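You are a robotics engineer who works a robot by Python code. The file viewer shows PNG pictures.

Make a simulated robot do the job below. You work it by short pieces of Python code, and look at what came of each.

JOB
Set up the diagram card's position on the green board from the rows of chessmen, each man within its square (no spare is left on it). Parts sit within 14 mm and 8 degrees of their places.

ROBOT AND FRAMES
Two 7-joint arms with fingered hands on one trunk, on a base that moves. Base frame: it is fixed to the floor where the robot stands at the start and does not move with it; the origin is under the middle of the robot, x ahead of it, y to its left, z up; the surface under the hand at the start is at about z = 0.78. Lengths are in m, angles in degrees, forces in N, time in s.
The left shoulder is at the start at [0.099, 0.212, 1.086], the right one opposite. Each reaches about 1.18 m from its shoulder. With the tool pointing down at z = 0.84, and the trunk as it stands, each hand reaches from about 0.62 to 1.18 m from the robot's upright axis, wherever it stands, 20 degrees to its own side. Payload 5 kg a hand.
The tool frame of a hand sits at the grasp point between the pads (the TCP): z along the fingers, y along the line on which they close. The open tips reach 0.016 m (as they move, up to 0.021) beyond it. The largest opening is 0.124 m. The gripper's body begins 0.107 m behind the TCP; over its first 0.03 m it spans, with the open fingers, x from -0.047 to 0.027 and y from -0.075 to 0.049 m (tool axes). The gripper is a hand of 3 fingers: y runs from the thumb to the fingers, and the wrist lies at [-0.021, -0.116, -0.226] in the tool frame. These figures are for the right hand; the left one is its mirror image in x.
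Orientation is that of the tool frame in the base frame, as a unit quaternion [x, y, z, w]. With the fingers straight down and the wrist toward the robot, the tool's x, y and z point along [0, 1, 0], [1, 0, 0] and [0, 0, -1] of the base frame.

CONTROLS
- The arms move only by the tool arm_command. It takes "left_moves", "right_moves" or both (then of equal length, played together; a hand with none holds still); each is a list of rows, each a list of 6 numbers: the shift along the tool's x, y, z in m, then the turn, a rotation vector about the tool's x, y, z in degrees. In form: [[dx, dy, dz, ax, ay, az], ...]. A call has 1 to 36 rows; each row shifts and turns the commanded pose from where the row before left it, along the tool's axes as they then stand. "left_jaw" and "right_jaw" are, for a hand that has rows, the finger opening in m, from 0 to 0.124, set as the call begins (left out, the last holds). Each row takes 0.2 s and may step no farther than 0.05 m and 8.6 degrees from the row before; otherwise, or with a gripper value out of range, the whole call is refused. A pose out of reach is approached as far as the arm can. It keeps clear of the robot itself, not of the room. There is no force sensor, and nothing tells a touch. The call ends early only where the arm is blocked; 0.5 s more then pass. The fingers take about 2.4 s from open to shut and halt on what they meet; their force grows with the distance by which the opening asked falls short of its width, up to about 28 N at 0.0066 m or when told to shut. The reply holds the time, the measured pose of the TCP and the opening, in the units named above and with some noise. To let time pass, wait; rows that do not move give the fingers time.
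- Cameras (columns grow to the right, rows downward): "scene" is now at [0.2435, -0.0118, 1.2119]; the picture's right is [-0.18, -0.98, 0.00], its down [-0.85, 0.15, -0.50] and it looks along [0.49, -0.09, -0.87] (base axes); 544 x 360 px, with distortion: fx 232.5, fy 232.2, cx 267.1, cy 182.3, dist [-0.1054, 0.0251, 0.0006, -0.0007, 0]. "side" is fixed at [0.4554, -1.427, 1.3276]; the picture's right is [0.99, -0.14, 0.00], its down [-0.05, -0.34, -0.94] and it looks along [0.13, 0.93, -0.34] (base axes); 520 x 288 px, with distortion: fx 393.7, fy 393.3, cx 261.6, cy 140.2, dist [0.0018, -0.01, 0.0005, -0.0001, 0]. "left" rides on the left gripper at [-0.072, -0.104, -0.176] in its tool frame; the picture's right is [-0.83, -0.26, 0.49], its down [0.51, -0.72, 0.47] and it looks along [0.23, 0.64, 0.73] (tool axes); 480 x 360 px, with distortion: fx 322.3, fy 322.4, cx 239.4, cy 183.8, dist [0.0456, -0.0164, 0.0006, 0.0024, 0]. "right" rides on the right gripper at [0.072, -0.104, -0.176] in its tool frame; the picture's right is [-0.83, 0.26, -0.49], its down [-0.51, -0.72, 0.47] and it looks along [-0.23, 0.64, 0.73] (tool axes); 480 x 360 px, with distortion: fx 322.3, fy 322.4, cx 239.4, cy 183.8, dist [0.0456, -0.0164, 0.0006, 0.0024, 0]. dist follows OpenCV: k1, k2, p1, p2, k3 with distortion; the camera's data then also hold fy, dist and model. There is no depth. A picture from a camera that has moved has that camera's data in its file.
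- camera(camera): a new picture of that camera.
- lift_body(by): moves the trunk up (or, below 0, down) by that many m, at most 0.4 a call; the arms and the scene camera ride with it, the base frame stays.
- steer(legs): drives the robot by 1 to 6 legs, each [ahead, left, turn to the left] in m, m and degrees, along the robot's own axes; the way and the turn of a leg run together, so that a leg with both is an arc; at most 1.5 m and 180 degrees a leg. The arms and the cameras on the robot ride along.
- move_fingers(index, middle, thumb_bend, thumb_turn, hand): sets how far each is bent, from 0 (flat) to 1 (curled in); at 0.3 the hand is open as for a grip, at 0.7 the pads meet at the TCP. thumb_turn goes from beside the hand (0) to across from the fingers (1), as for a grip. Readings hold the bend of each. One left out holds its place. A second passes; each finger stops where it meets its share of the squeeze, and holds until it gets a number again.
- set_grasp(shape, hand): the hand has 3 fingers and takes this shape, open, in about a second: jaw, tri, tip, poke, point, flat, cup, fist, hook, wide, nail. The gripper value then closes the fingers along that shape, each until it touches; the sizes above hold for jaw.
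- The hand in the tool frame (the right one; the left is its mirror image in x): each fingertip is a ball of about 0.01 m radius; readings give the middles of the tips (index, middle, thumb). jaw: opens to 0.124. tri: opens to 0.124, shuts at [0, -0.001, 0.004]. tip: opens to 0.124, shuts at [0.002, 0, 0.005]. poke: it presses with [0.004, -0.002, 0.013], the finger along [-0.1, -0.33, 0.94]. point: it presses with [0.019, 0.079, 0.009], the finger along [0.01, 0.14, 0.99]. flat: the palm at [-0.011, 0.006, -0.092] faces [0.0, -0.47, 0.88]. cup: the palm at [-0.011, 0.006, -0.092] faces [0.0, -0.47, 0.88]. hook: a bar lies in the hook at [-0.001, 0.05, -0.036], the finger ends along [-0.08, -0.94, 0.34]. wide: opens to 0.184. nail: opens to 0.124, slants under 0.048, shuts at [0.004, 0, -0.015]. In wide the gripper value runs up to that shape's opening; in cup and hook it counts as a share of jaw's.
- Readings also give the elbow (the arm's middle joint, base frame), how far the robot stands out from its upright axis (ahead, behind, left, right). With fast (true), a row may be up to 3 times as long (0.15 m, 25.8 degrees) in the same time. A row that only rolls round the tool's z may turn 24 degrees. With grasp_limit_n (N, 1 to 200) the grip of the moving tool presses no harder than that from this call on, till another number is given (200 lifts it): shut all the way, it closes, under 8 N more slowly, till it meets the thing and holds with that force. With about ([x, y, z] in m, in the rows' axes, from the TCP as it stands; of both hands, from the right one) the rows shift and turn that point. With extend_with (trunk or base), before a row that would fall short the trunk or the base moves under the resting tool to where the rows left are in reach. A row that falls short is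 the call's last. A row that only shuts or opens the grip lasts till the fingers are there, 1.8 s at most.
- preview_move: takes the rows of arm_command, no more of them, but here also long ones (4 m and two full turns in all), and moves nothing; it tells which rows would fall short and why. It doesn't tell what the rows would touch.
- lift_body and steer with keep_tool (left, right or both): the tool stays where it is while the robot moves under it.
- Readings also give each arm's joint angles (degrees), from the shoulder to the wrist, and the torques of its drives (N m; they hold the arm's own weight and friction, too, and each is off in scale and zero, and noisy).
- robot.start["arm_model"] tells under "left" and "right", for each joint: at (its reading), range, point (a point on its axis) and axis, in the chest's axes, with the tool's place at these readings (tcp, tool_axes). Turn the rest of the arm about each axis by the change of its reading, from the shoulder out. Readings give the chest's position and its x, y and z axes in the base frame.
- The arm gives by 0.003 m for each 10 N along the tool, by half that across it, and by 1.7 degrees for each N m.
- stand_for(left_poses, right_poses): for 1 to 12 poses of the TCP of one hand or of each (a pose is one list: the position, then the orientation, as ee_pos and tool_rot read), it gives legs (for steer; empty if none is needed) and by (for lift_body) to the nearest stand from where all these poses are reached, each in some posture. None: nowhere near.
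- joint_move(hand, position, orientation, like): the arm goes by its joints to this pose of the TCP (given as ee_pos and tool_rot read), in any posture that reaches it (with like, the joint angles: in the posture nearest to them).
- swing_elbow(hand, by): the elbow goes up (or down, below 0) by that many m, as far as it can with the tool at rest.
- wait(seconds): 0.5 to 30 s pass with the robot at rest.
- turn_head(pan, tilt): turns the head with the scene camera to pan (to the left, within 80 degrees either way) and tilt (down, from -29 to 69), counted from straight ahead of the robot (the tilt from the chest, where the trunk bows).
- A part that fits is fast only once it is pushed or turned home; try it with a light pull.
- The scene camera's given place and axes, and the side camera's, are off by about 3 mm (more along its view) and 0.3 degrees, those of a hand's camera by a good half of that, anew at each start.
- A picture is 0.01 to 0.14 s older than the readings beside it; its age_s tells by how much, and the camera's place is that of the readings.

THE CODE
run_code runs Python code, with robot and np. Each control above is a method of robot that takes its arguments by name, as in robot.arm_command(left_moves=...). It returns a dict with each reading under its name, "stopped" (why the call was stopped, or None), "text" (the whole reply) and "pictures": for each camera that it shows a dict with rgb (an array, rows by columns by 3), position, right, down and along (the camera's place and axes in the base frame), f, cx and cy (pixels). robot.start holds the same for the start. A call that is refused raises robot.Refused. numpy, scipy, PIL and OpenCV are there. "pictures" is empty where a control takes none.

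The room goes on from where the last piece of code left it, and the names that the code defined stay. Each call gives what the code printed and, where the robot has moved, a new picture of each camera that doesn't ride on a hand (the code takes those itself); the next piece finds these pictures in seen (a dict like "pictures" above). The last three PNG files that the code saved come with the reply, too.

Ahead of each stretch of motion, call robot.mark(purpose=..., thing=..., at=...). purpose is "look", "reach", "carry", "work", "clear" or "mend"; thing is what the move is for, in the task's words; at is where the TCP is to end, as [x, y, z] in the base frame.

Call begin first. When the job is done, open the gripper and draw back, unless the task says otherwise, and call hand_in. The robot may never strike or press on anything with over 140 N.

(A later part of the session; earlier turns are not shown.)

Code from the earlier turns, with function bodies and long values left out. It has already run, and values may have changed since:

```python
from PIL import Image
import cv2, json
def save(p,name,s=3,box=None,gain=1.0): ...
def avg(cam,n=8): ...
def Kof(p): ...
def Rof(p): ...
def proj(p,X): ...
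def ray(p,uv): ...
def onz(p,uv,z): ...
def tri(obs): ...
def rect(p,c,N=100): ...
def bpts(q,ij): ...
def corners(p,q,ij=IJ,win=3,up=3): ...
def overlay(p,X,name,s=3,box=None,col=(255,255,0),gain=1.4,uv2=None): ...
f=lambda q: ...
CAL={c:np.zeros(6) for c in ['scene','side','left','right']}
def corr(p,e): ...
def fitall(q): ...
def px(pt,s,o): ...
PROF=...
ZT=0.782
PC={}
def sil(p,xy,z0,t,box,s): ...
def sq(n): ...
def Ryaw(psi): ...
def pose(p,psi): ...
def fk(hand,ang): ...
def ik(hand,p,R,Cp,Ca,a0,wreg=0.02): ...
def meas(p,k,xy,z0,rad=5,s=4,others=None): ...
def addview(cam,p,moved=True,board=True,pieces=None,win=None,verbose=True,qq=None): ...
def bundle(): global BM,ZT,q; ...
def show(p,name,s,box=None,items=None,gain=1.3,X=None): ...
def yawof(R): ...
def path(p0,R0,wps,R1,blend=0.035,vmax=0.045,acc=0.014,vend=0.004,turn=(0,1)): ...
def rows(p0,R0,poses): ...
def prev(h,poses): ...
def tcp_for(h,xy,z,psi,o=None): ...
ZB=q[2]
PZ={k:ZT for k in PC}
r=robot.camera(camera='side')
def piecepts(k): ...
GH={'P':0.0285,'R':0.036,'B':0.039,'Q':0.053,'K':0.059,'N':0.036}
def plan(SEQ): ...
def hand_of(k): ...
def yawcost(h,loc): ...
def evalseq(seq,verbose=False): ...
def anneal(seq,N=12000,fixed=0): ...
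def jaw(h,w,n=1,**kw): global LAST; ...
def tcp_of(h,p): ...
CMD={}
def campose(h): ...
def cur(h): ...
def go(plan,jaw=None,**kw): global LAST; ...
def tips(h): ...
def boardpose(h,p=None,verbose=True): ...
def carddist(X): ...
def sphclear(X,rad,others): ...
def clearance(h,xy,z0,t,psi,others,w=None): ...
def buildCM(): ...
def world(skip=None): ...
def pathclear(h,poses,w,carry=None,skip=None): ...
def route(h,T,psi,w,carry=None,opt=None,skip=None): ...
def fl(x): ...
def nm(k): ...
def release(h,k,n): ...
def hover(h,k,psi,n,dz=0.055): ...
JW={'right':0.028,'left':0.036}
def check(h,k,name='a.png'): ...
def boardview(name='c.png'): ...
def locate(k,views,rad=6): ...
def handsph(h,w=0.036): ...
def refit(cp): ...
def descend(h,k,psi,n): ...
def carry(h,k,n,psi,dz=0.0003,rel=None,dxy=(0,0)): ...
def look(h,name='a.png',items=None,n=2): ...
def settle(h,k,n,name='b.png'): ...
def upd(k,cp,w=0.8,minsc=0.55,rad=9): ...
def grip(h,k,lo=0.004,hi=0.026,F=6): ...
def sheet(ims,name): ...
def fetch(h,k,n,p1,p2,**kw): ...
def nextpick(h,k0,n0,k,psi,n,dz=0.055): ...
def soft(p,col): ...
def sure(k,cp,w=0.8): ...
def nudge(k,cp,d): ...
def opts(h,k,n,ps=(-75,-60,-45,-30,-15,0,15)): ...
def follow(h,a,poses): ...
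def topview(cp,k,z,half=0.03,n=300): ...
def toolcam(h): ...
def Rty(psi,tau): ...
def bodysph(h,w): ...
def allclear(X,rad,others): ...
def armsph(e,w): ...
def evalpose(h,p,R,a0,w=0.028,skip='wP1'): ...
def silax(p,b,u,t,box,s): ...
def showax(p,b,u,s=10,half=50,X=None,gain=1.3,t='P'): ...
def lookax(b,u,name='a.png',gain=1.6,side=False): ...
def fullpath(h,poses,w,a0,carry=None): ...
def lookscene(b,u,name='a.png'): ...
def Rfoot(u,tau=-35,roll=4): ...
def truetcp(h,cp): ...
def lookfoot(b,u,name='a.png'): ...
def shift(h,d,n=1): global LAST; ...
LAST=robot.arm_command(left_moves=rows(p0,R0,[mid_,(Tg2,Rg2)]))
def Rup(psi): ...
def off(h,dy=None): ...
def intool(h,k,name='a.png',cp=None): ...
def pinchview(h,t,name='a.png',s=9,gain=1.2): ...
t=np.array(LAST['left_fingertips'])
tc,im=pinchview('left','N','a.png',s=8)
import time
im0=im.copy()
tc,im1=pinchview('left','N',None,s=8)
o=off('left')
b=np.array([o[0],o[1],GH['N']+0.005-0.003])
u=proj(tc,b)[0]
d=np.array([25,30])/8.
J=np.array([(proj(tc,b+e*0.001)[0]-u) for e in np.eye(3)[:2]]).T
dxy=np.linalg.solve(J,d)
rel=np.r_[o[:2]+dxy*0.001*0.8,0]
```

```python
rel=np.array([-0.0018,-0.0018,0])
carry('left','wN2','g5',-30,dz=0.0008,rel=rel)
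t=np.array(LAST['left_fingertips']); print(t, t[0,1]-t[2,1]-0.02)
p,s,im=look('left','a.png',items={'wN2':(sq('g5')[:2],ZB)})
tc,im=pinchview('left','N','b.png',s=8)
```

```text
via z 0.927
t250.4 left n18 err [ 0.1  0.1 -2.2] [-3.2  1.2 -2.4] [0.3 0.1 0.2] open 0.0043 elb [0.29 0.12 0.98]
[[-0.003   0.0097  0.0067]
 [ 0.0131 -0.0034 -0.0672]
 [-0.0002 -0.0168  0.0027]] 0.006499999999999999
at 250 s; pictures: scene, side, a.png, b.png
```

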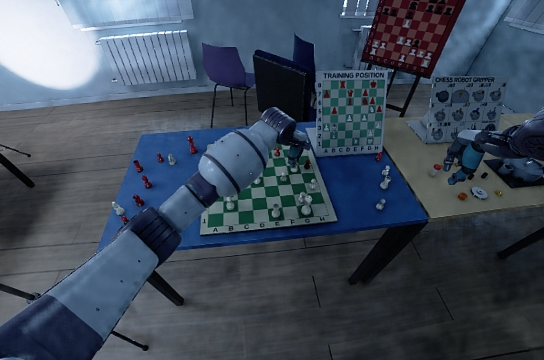

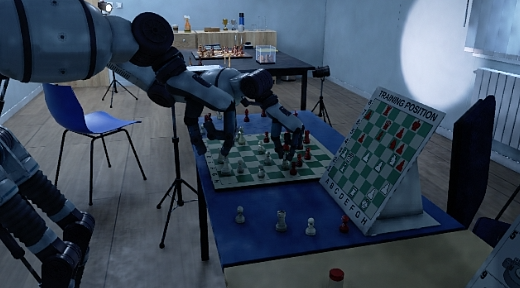

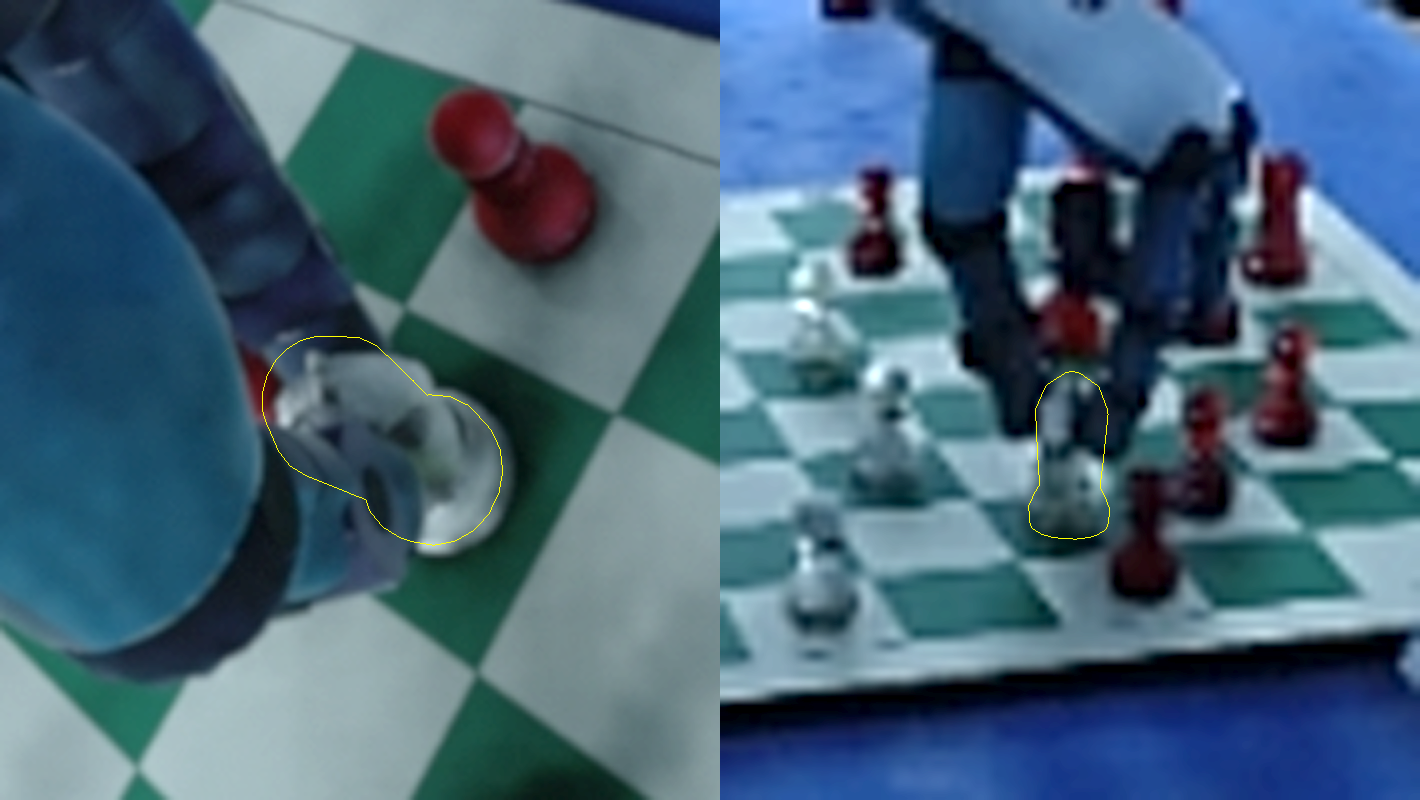

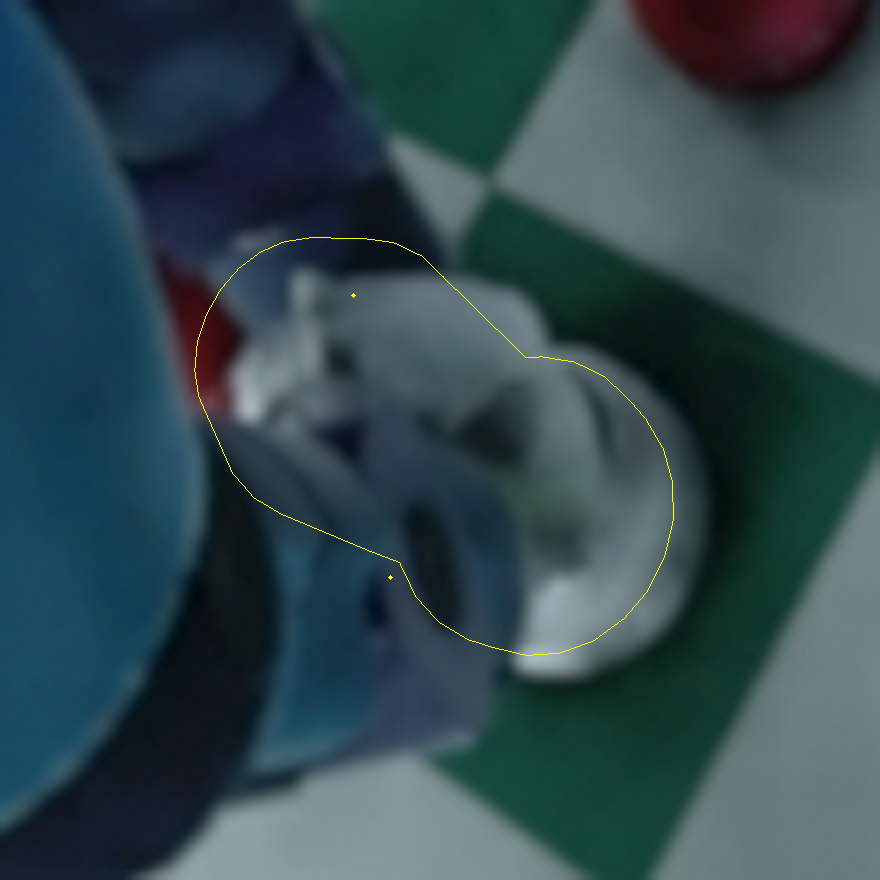

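```python
PCs=dict(PC); 
print(PC['rN1'],PC['rN2'])
old=(PC['wN2'].copy(),PZ['wN2'])
PC['wN2']=sq('g5')[:2].copy(); PZ['wN2']=ZB
opts('left','rN1','f6')
PC['wN2'],PZ['wN2']=old
c=corr(avg('scene',6),CAL['scene'])
u=proj(c,[*PC['rN1'],ZT+0.025])[0].astype(int)
show(c,'a.png',12,(u[0]-35,u[1]-35,u[0]+35,u[1]+35),items={},gain=1.5)
```

```text
[0.54267351 0.31416173] [0.44261437 0.26875765]
rN1 pick [(-75, 20), (-60, 17), (-45, 18), (-30, 24), (-15, 29), (0, 23), (15, 22)]
f6 place [(-75, -1), (-60, 2), (-45, 10), (-30, 14), (-15, 7), (0, 0), (15, -2)]
at 250 s; pictures: a.png
```

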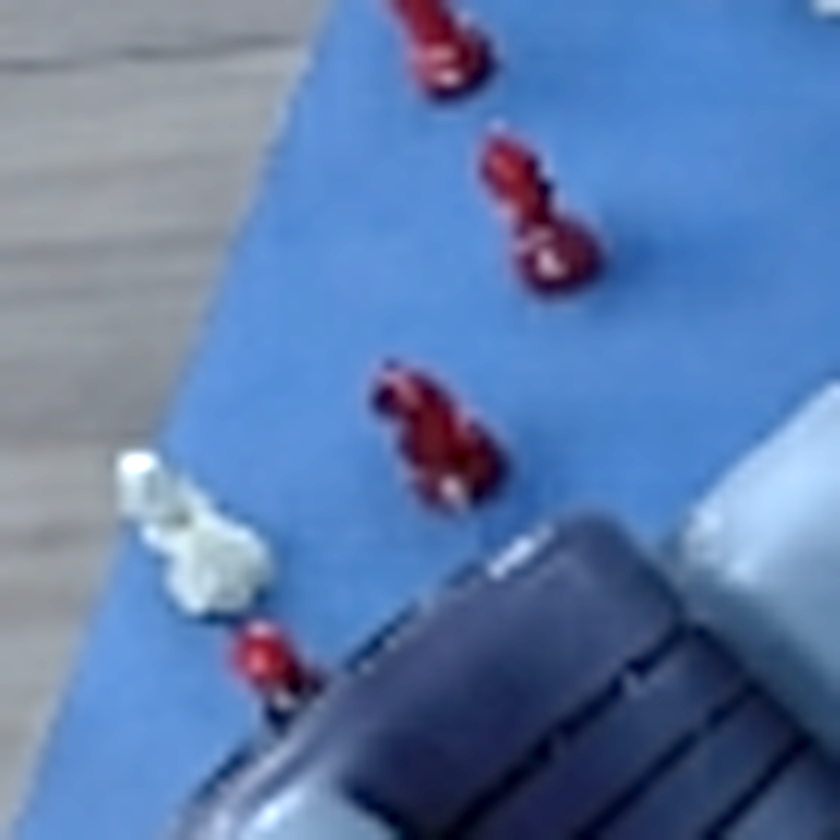

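```python
T=tcp_for('left',PC['rN1'],ZT+GH['N']+0.005,0)
print(prev('left',[(cur('left')[0]+[0,0,0.1],-30),(T+[0,0,0.1],0),(T,0)]))
cp=nextpick('left','wN2','g5','rN1',0,'f6')
cp,m=intool('left','rN1')
```

```text
every row is in reach
left fingertips at the last pose, as now bent (base frame): [[0.553, 0.311, 0.817], [0.539, 0.327, 0.89], [0.526, 0.314, 0.82]]
t251.9 left jaw 0.03 [[-0.0017, 0.0244, 0.005], [0.013, -0.005, -0.0579], [0.0004, -0.026, 0.0033]] [0.7026, -0.2511, 0.8318] 
via z 0.897
t255.9 left n18 err [ 0.7 -0.6  0.1] [-0.1  0.8 -1.5] [-0.   0.4 -0.2] open 0.0291 elb [0.01 0.49 1.07]
rN1 seen off by mm [-1.1 -0. ] score 0.7
rN1 off [-1.1 -0. ] [0.5  1.25] 0.7
at 256 s; pictures: scene, side, b.png, a.png
```

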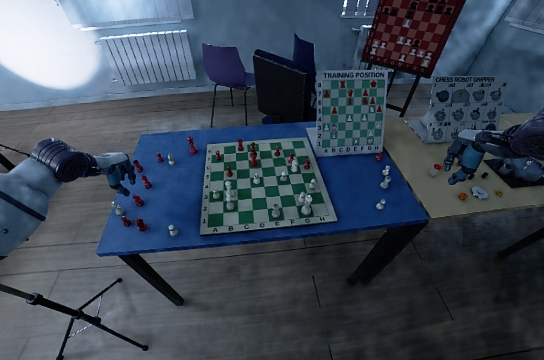

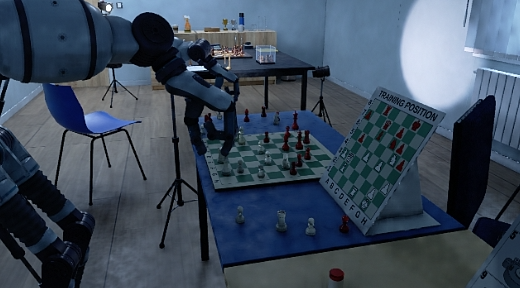

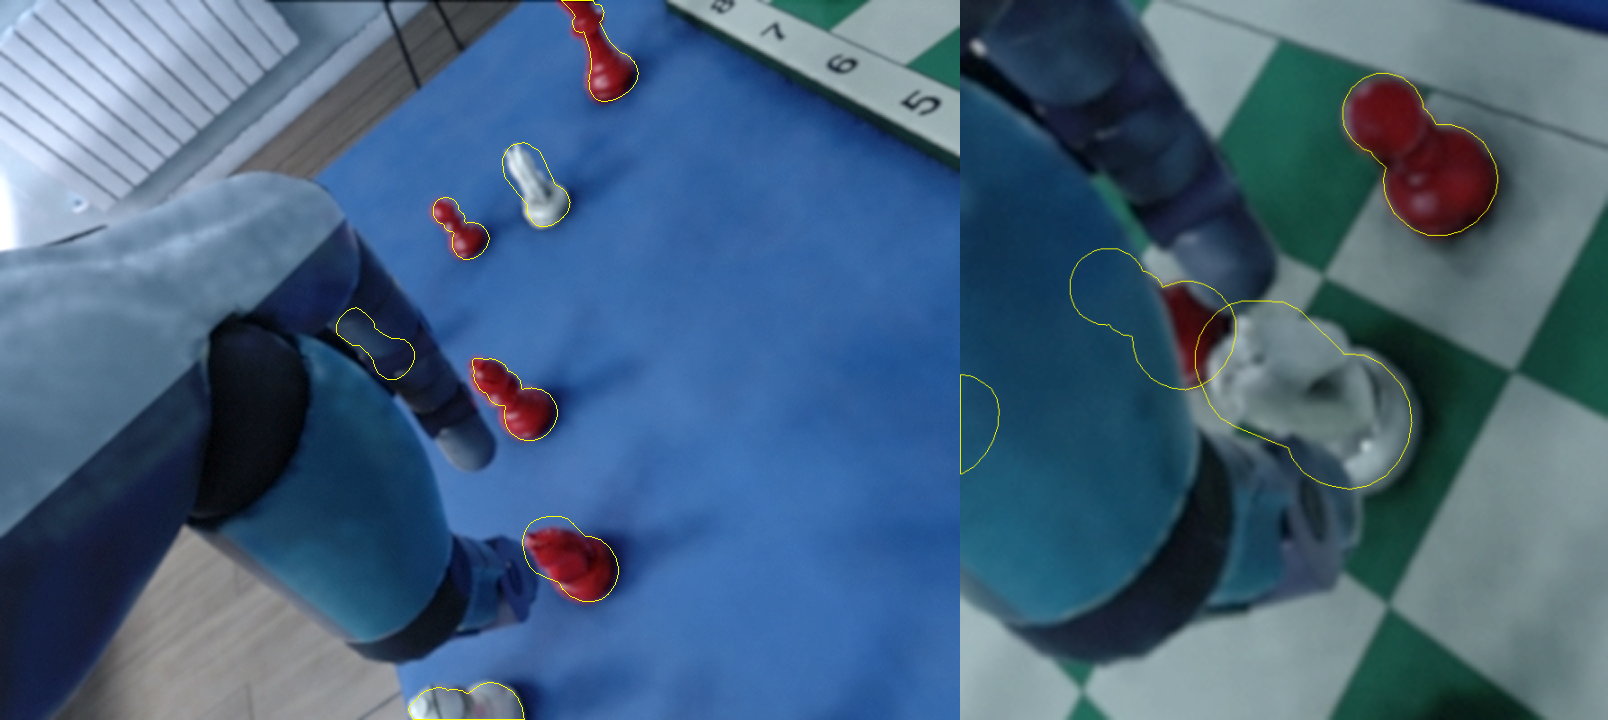

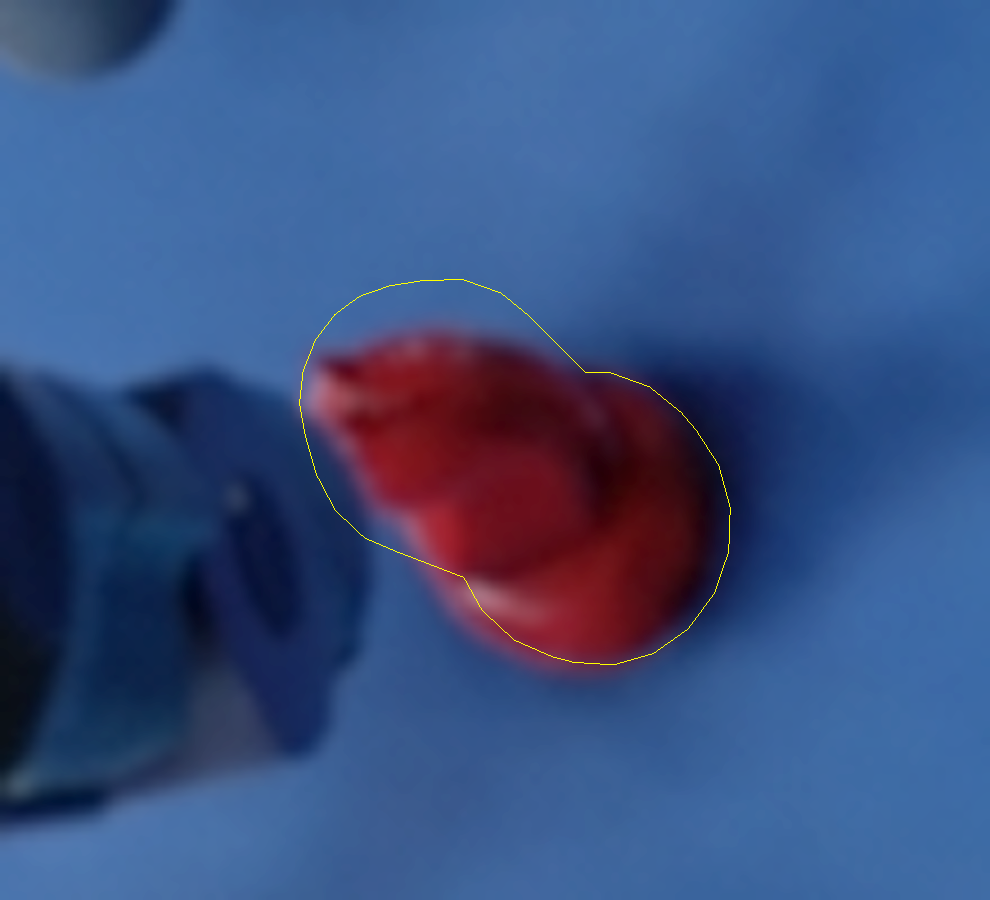

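```python
ims=[topview(cp,'rN1',z,n=400) for z in (0.006,0.025,0.037,0.048)]
Image.fromarray(np.hstack(ims)).save('a.png')
show(cp,'b.png',3,items={},gain=1.3)
print(cp['position'],PC['rN1'])
print([k for k in PC], PROF['N'] if 'PROF' in globals() else None)
```

```text
[0.43916556 0.24384346 1.05408927] [0.54267351 0.31416173]
['rK', 'rP1', 'wN1', 'wN2', 'rP2', 'wK', 'rR1', 'rB1', 'rP3', 'rR2', 'wP2', 'wB1', 'rN1', 'wB2', 'rP4', 'rN2', 'wP3', 'wP4', 'rQ', 'rP5', 'rP6', 'rB2', 'wP5', 'wP6', 'wR1', 'rP7', 'rP8', 'wP7', 'wR2', 'wP8', 'wQ', 'wP1'] [(0, 13), (5, 13.5), (9, 12), (13, 10), (25, 11), (40, 12), (48, 9), (53, 3)]
at 256 s; pictures: a.png, b.png
```

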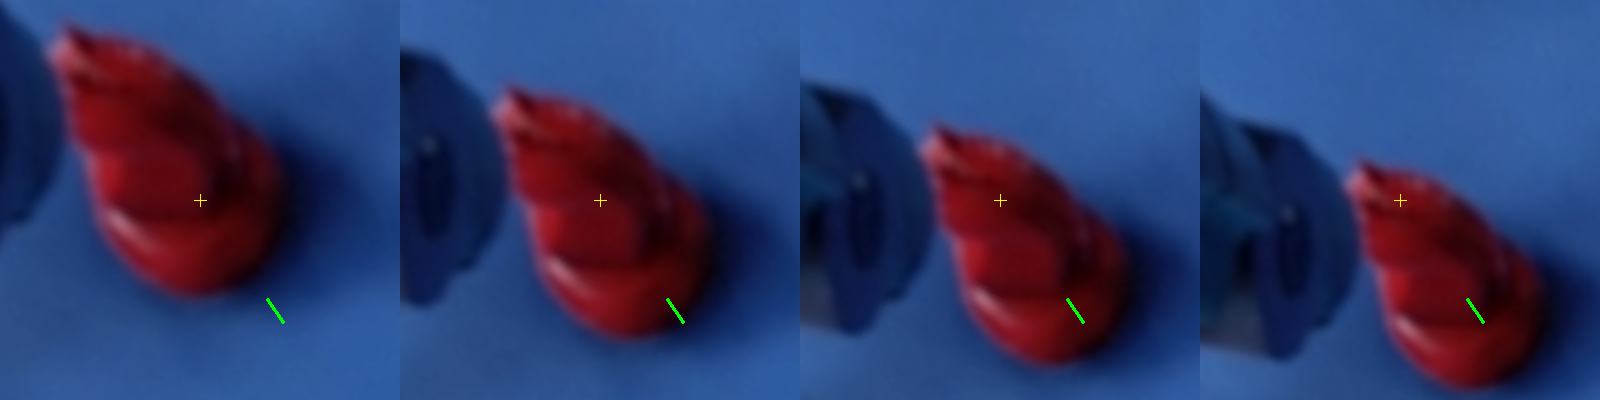

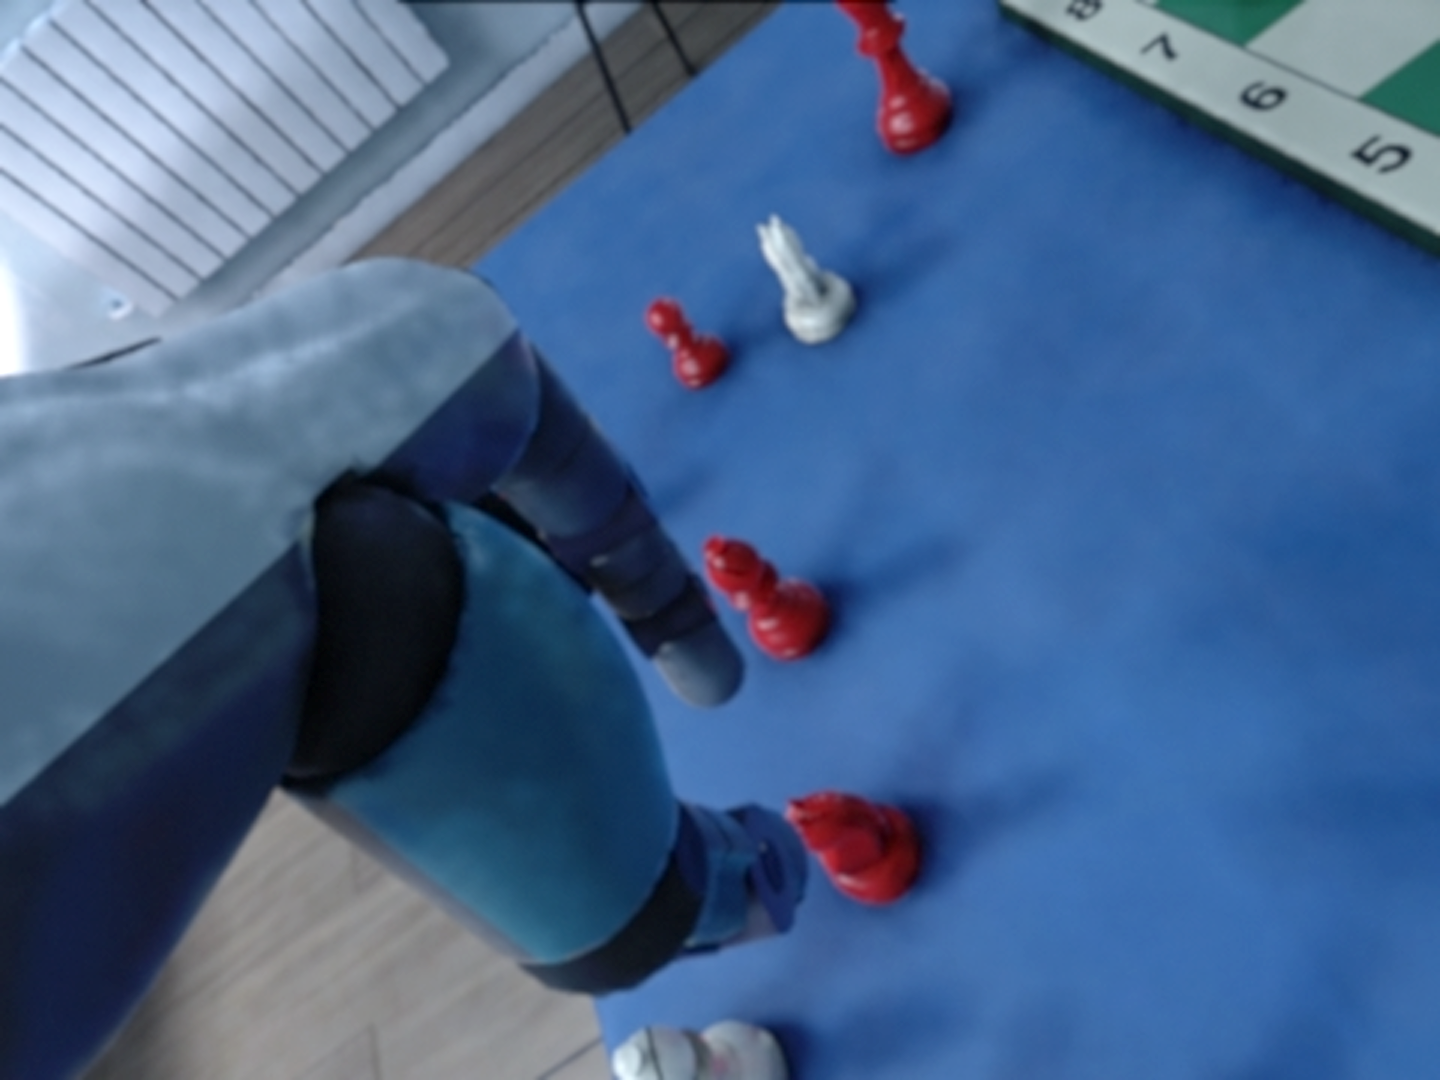

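```python
p=avg('left',10)
rgb=p['rgb'].astype(np.float32)
u_=proj(cp,[*PC['rN1'],ZT+0.025])[0].astype(int)
cr=rgb[u_[1]-28:u_[1]+32,u_[0]-30:u_[0]+32]
big=cv2.resize(cr,None,fx=14,fy=14,interpolation=cv2.INTER_LANCZOS4)
Y=0.5*big[...,0]+0.35*big[...,1]+0.15*big[...,2]
g=np.clip((Y-20)/(110-20),0,1)**0.8*255
Yb=cv2.GaussianBlur(Y,(0,0),25); g2=np.clip(128+(Y-Yb)*9,0,255)
Image.fromarray(np.hstack([g,g2]).astype(np.uint8)).save('a.png')
c=corr(avg('scene',10),CAL['scene'])
u=proj(c,[*PC['rN1'],ZT+0.025])[0].astype(int)
a=show(c,None,20,(u[0]-18,u[1]-18,u[0]+18,u[1]+18),items={},gain=1.8)
s=corr(avg('side',10),CAL['side'])
u=proj(s,[*PC['rN1'],ZT+0.025])[0].astype(int)
b=show(s,None,20,(u[0]-18,u[1]-18,u[0]+18,u[1]+18),items={},gain=2.2)
Image.fromarray(np.hstack([a,b])).save('b.png')
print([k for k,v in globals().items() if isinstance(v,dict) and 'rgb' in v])
```

```text
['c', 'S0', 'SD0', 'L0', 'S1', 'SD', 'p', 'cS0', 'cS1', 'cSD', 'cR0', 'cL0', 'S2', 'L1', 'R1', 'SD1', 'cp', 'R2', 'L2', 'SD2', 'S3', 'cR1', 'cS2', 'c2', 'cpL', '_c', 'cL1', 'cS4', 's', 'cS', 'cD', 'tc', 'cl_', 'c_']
at 256 s; pictures: a.png, b.png
```

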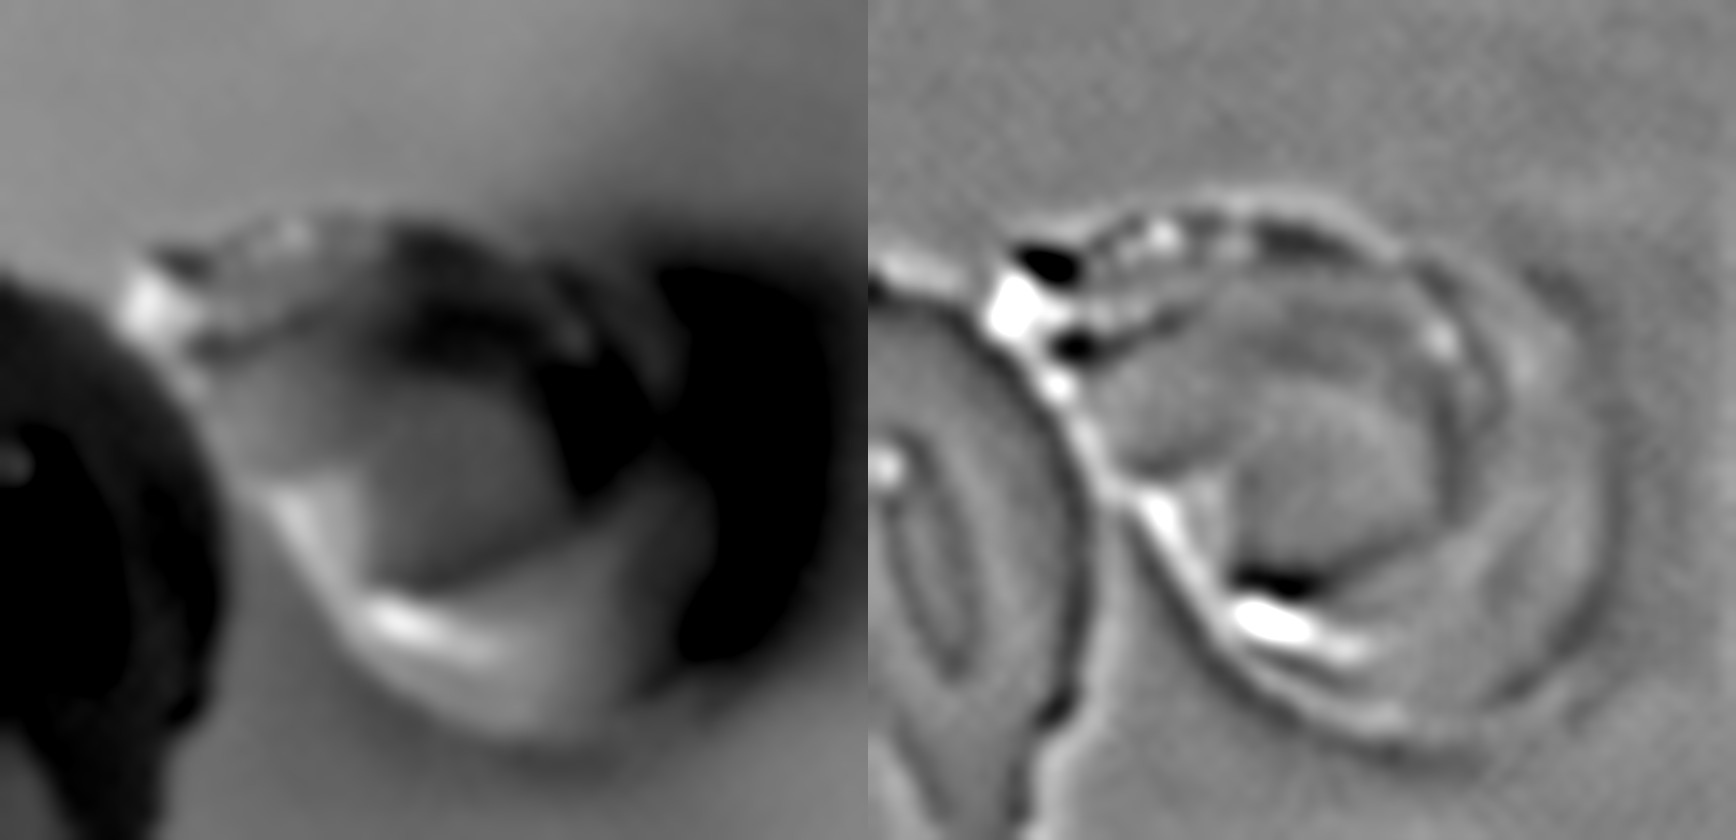

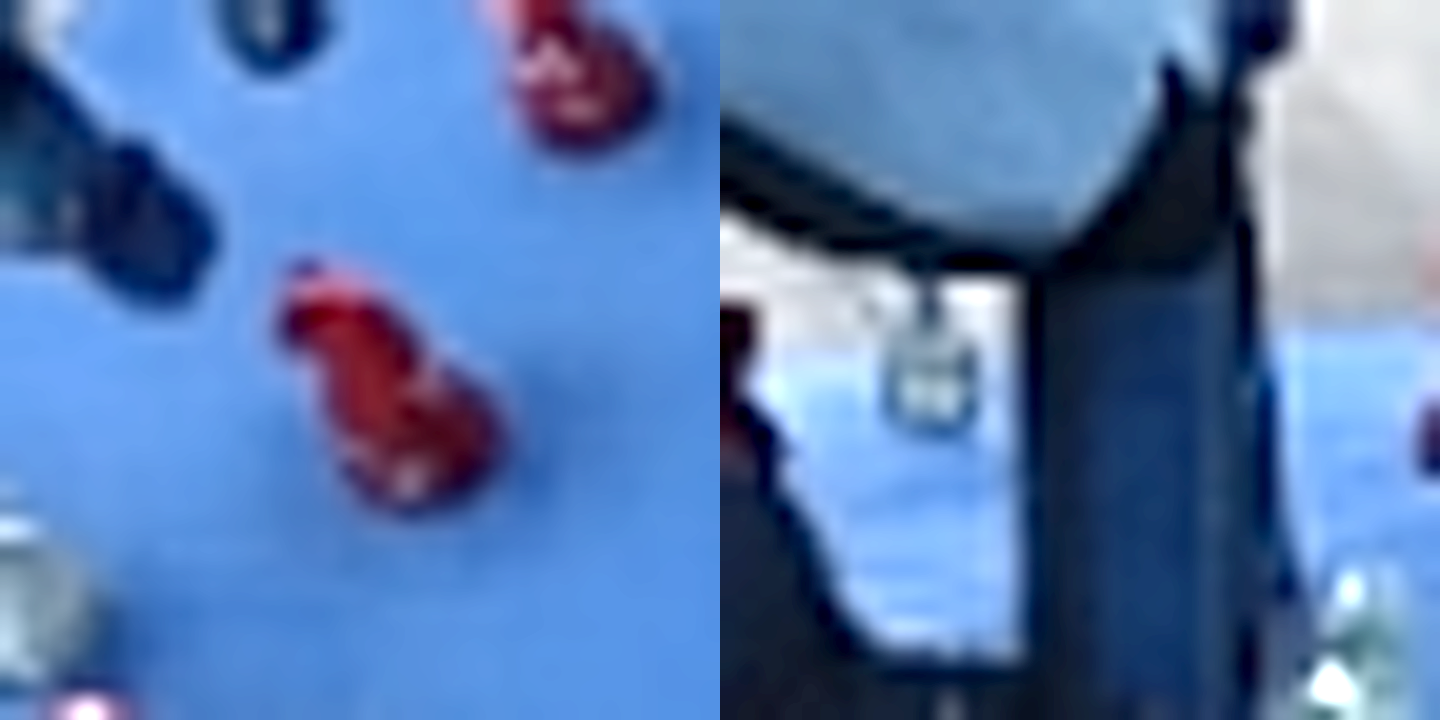

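```python
def bp(px,z):
    u=np.array([u_[0]-30+(px[0]+0.5)/14-0.5,u_[1]-28+(px[1]+0.5)/14-0.5]); return (onz(cp,u,ZT+z)[0][:2]-PC['rN1'])*1000
for z in (0.012,0.015,0.018):
    a=bp((400,592),z); b=bp((590,515),z); d=a-b; print(z,a.round(1),b.round(1),np.degrees(np.arctan2(d[1],d[0])).round(0))
for z in (0.05,0.053,0.056):
    print('ears',z,bp((160,255),z).round(1),bp((130,310),z).round(1))
for z in (0.03,0.035,0.04): print('jaw',z,bp((240,450),z).round(1), 'mane',bp((450,235),z).round(1))
print('base', [bp(q,0.005).round(1) for q in [(540,755),(720,520),(640,700),(400,690),(690,350)]])
P=np.array([bp(q,0.005) for q in [(540,755),(722,520),(650,695),(400,685),(680,340),(330,600)]])
A=np.c_[2*P,np.ones(len(P))]; sol=np.linalg.lstsq(A,(P**2).sum(1),rcond=None)[0]; print(sol[:2],np.sqrt(sol[2]+sol[0]**2+sol[1]**2))
```

```text
0.012 [-4.1  9.6] [-5.1 -3.2] 86.0
0.015 [-5.3  8.6] [-6.2 -4. ] 86.0
0.018 [-6.4  7.7] [-7.3 -4.8] 86.0
ears 0.05 [4.  4.2] [2.  6.9]
ears 0.053 [2.5 3.2] [0.5 5.8]
ears 0.056 [1.1 2.2] [-0.9  4.8]
jaw 0.03 [ 0.6 10.2] mane [ 6.3 -6.4]
jaw 0.035 [-1.6  8.5] mane [ 4.1 -7.7]
jaw 0.04 [-3.7  6.9] mane [ 1.8 -9. ]
base [array([-13.9,   7. ]), array([-6.2, -8.8]), array([-13.6,   0. ]), array([-6.8, 13.9]), array([  3.9, -11.3])]
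[-0.18764661  2.4041181 ] 13.689015717919856
at 256 s; pictures: none, as the robot has not moved
```

```python
PC['rN1']=PC['rN1']+np.array([-0.0002,0.0008])
descend('left','rN1',-4,'f6')
tc,im=pinchview('left','N','a.png',s=8,gain=1.5)
```

```text
t257.1 left n4 err [ 1.5 -2.8 -1.2] [ 0.8 -1.5 -0.6] [0.  0.2 0.2] open 0.0291 elb [0.01 0.48 1.06]
at 257 s; pictures: scene, side, a.png
```

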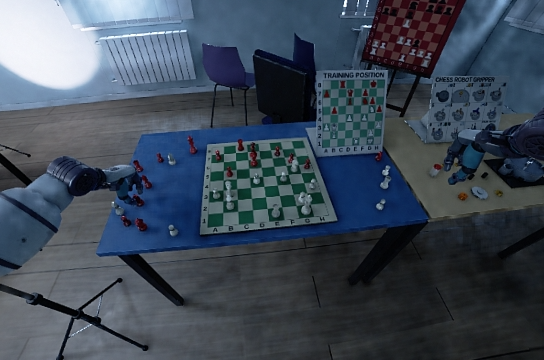

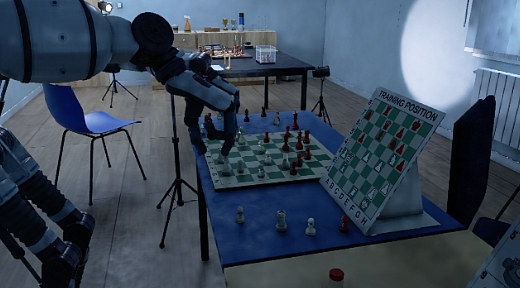

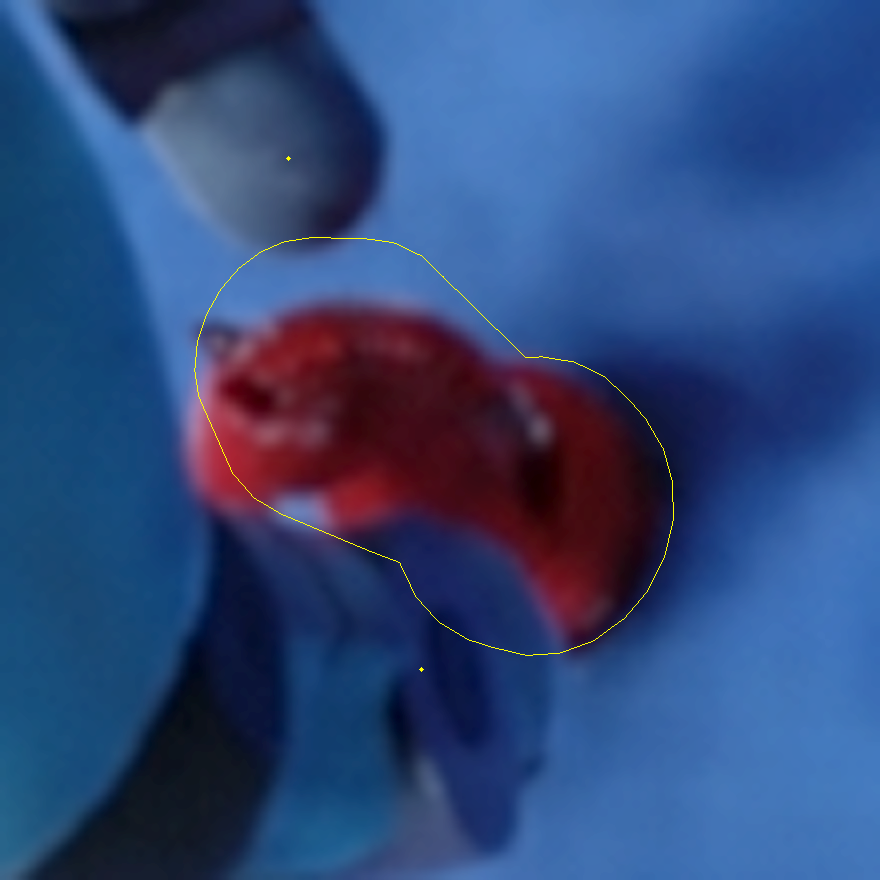

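```python
p0,R0=cur('left')
d=R0@np.array([0.0013,0,0])
LAST=robot.arm_command(left_moves=[[0.0013,0,0,0,0,0],[0.]*6],left_jaw=0.0,grasp_limit_n=4)
CMD['left']=(p0+d,R0); JW['left']=0.0
t=np.array(LAST['left_fingertips']); print(LAST['t'],t, t[0,1]-t[2,1]-0.02)
tc,im=pinchview('left','N','a.png',s=8,gain=1.5)
```

```text
257.9 [[-0.0026  0.0157  0.0051]
 [ 0.013  -0.0047 -0.0577]
 [-0.0007 -0.017   0.0034]] 0.0127
at 258 s; pictures: scene, side, a.png
```

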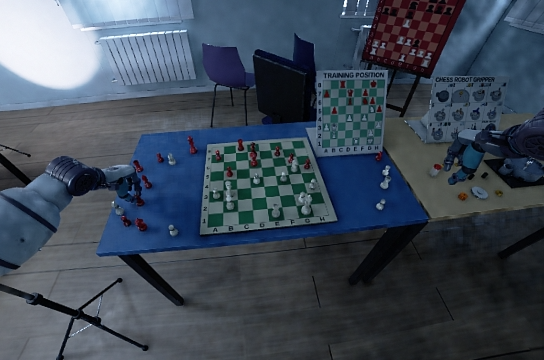

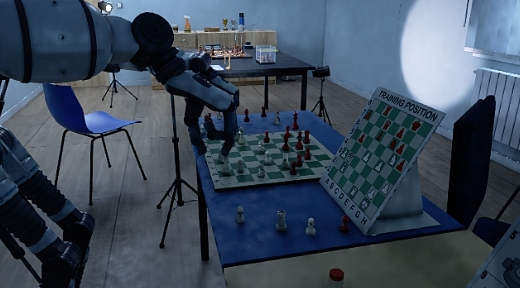

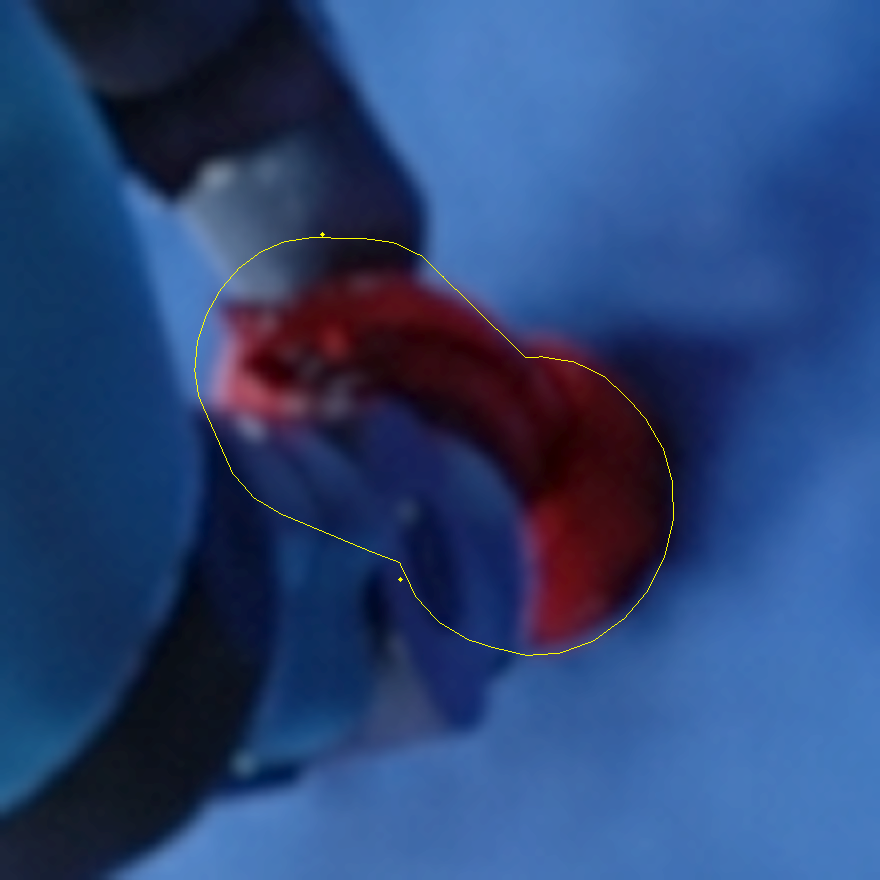

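```python
grip('left','rN1',0.003,0.016,F=4)
tc,im=pinchview('left','N','a.png',s=8,gain=1.5)
```

```text
t258.8 left jaw 0.0105 [[-0.0033, 0.0127, 0.0052], [0.013, -0.0057, -0.0636], [-0.0003, -0.0159, 0.0035]] [0.5432, 0.3154, 0.824] 
tip gap 0.0086
at 259 s; pictures: scene, side, a.png
```

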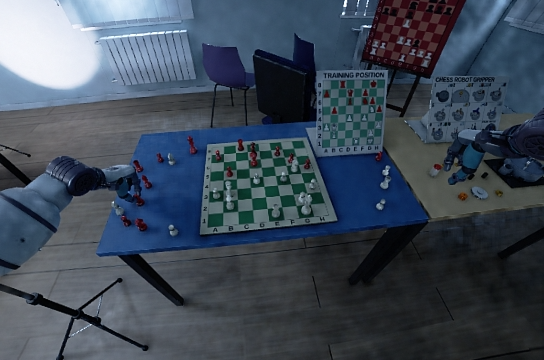

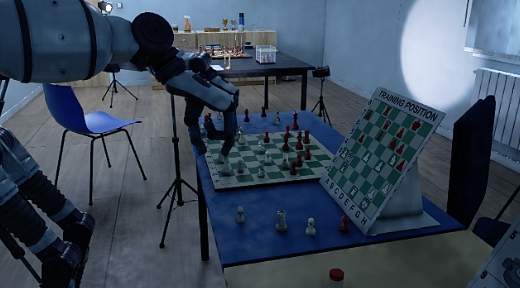

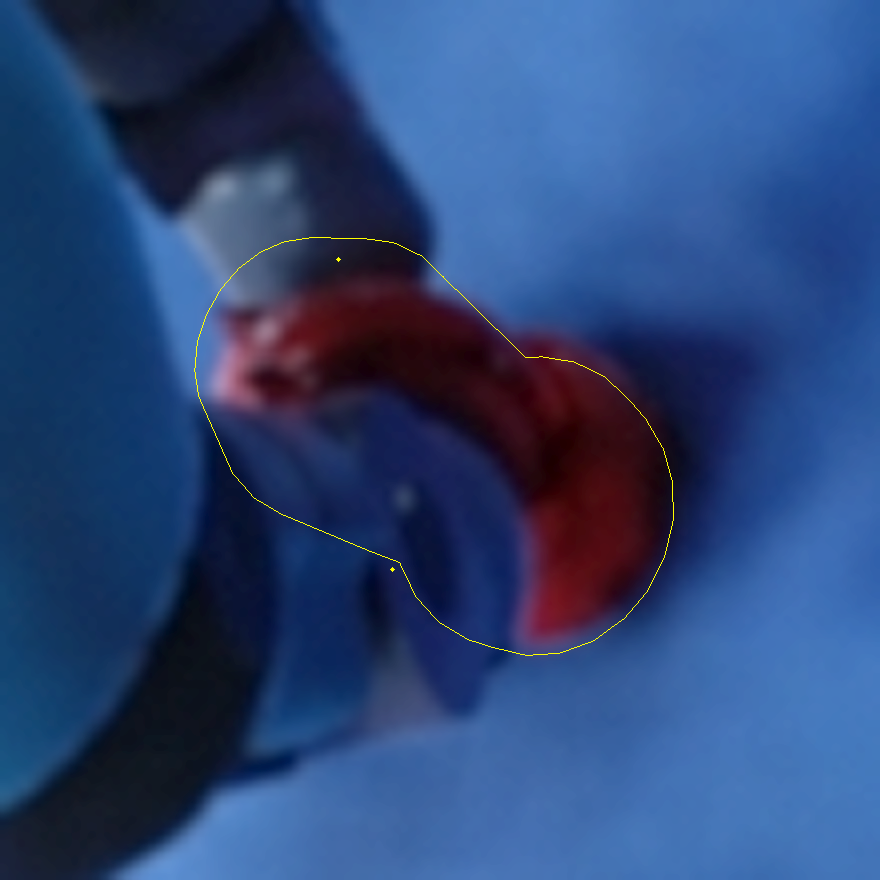

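```python
carry('left','rN1','f6',-31,dz=0.0012,rel=np.array([0.0,0.0012,0]))
t=np.array(LAST['left_fingertips']); print(t, t[0,1]-t[2,1]-0.02)
p,s,im=look('left','a.png',items={'rN1':(sq('f6')[:2],ZB)})
tc,im=pinchview('left','N','b.png',s=8,gain=1.5)
```

```text
via z 0.92
t263.3 left n20 err [-0.1  0.6  1.3] [-0.5  1.1  0.6] [0.1 0.  0.3] open 0.0107 elb [0.3  0.15 1.  ]
[[-0.0025  0.0139  0.0051]
 [ 0.0133 -0.0035 -0.0665]
 [-0.0015 -0.0154  0.0031]] 0.0093
at 263 s; pictures: scene, side, a.png, b.png
```

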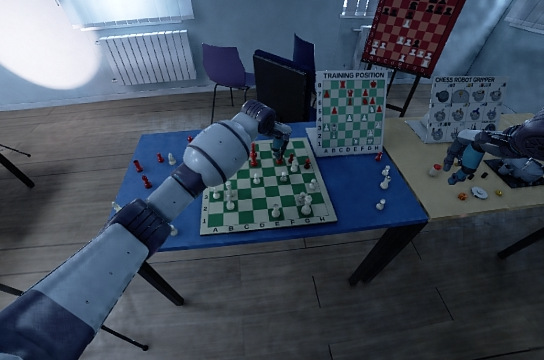

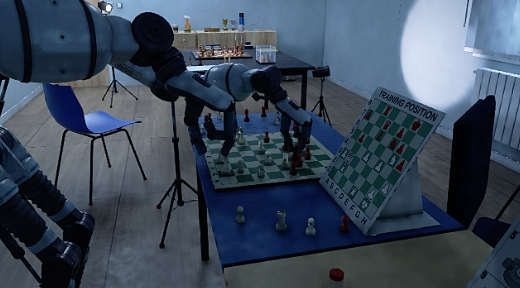

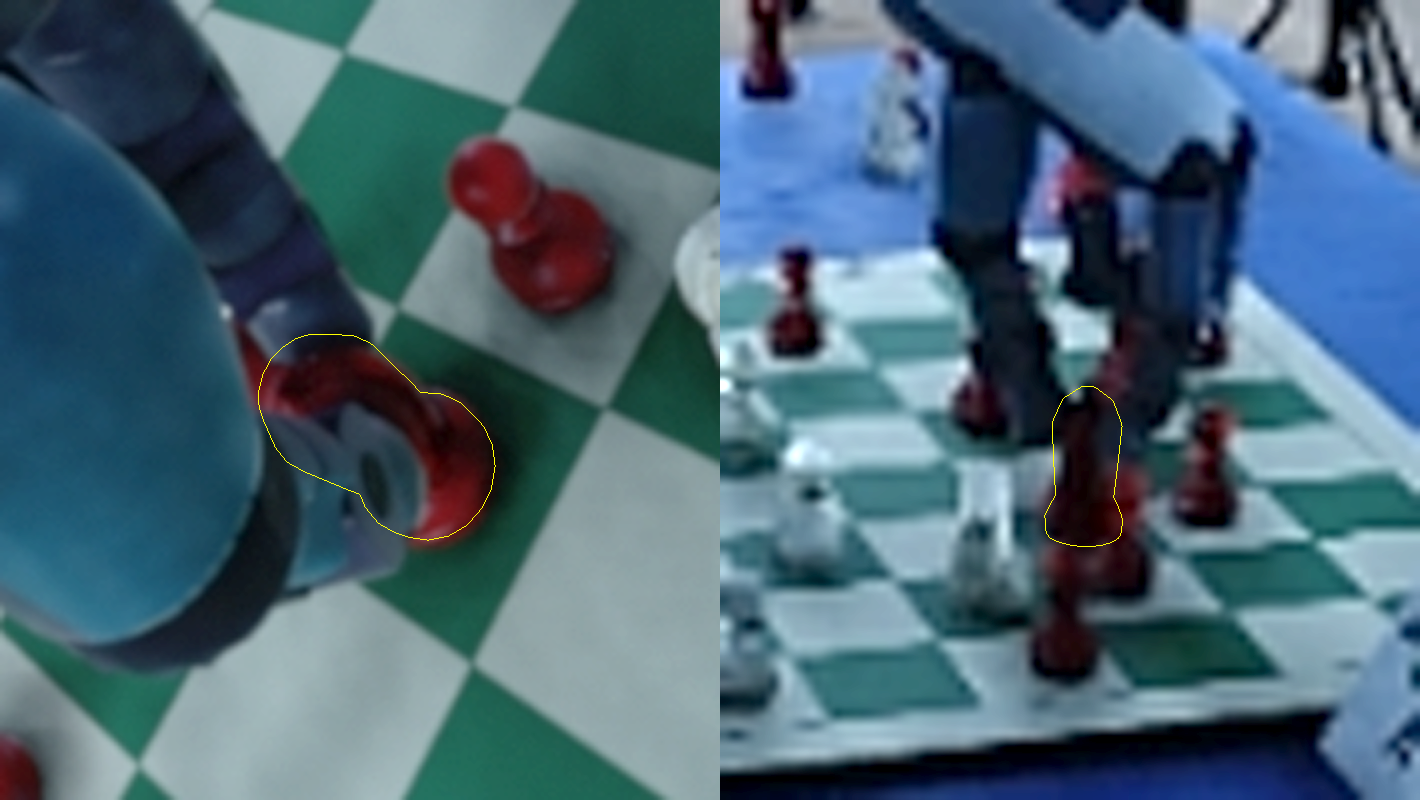

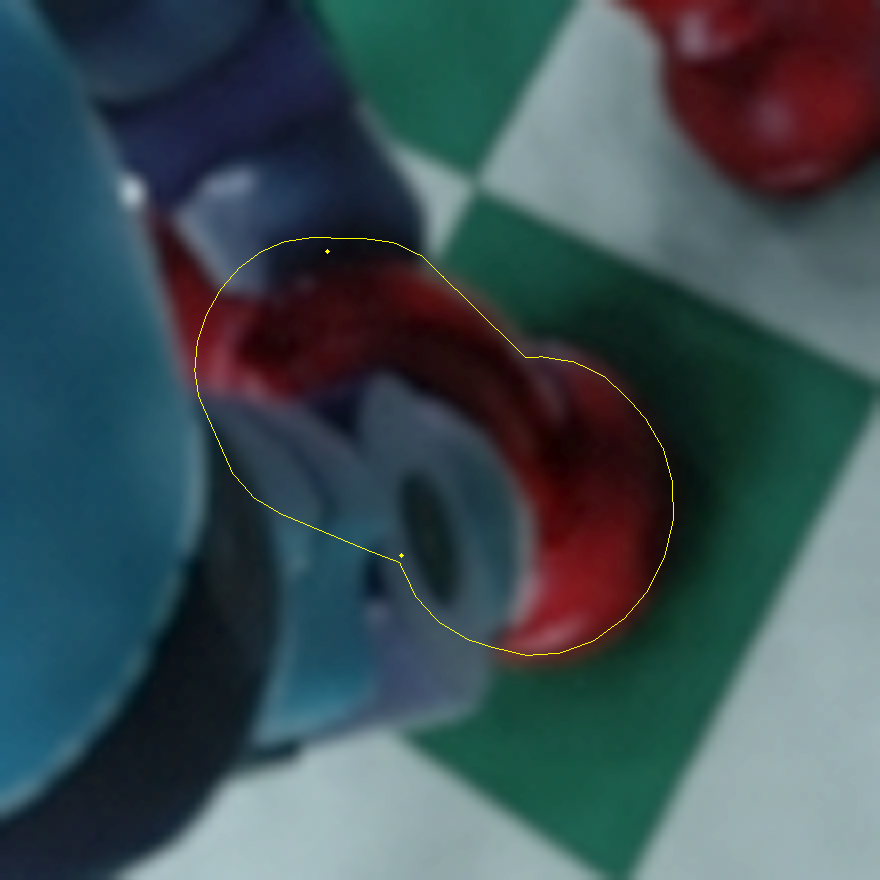

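```python
tt,Rt=truetcp('left',p); print(tt, tt[2]-(ZB+GH['N']+0.005), cur('left')[0], LAST['left_ee_pos'])
old=(PC['rN1'].copy(),PZ['rN1'])
PC['rN1']=sq('f6')[:2].copy(); PZ['rN1']=ZB
opts('left','rK','g8')
PC['rN1'],PZ['rN1']=old
T1=tcp_for('left',PC['rK'],ZT+GH['K']+0.005,-30); T2=tcp_for('left',sq('g8'),ZB+GH['K']+0.005,-30)
print(prev('left',[(cur('left')[0]+[0,0,0.08],-30),(T1+[0,0,0.08],-30),(T1,-30),(T1+[0,0,0.11],-30),(T2+[0,0,0.1],-30),(T2,-30)]))
```

```text
[ 0.74210914 -0.1958588   0.83566248] 0.0020046051128465026 [ 0.74300485 -0.19575125  0.83519483] [0.7431, -0.1955, 0.8362]
rK pick [(-75, 54), (-60, 50), (-45, 49), (-30, 51), (-15, 56), (0, 63), (15, 70)]
g8 place [(-75, 42), (-60, 37), (-45, 34), (-30, 34), (-15, 37), (0, 41), (15, 47)]
every row is in reach
left fingertips at the last pose, as now bent (base frame): [[0.86, -0.245, 0.851], [0.853, -0.223, 0.923], [0.836, -0.229, 0.853]]
at 263 s; pictures: scene, side
```

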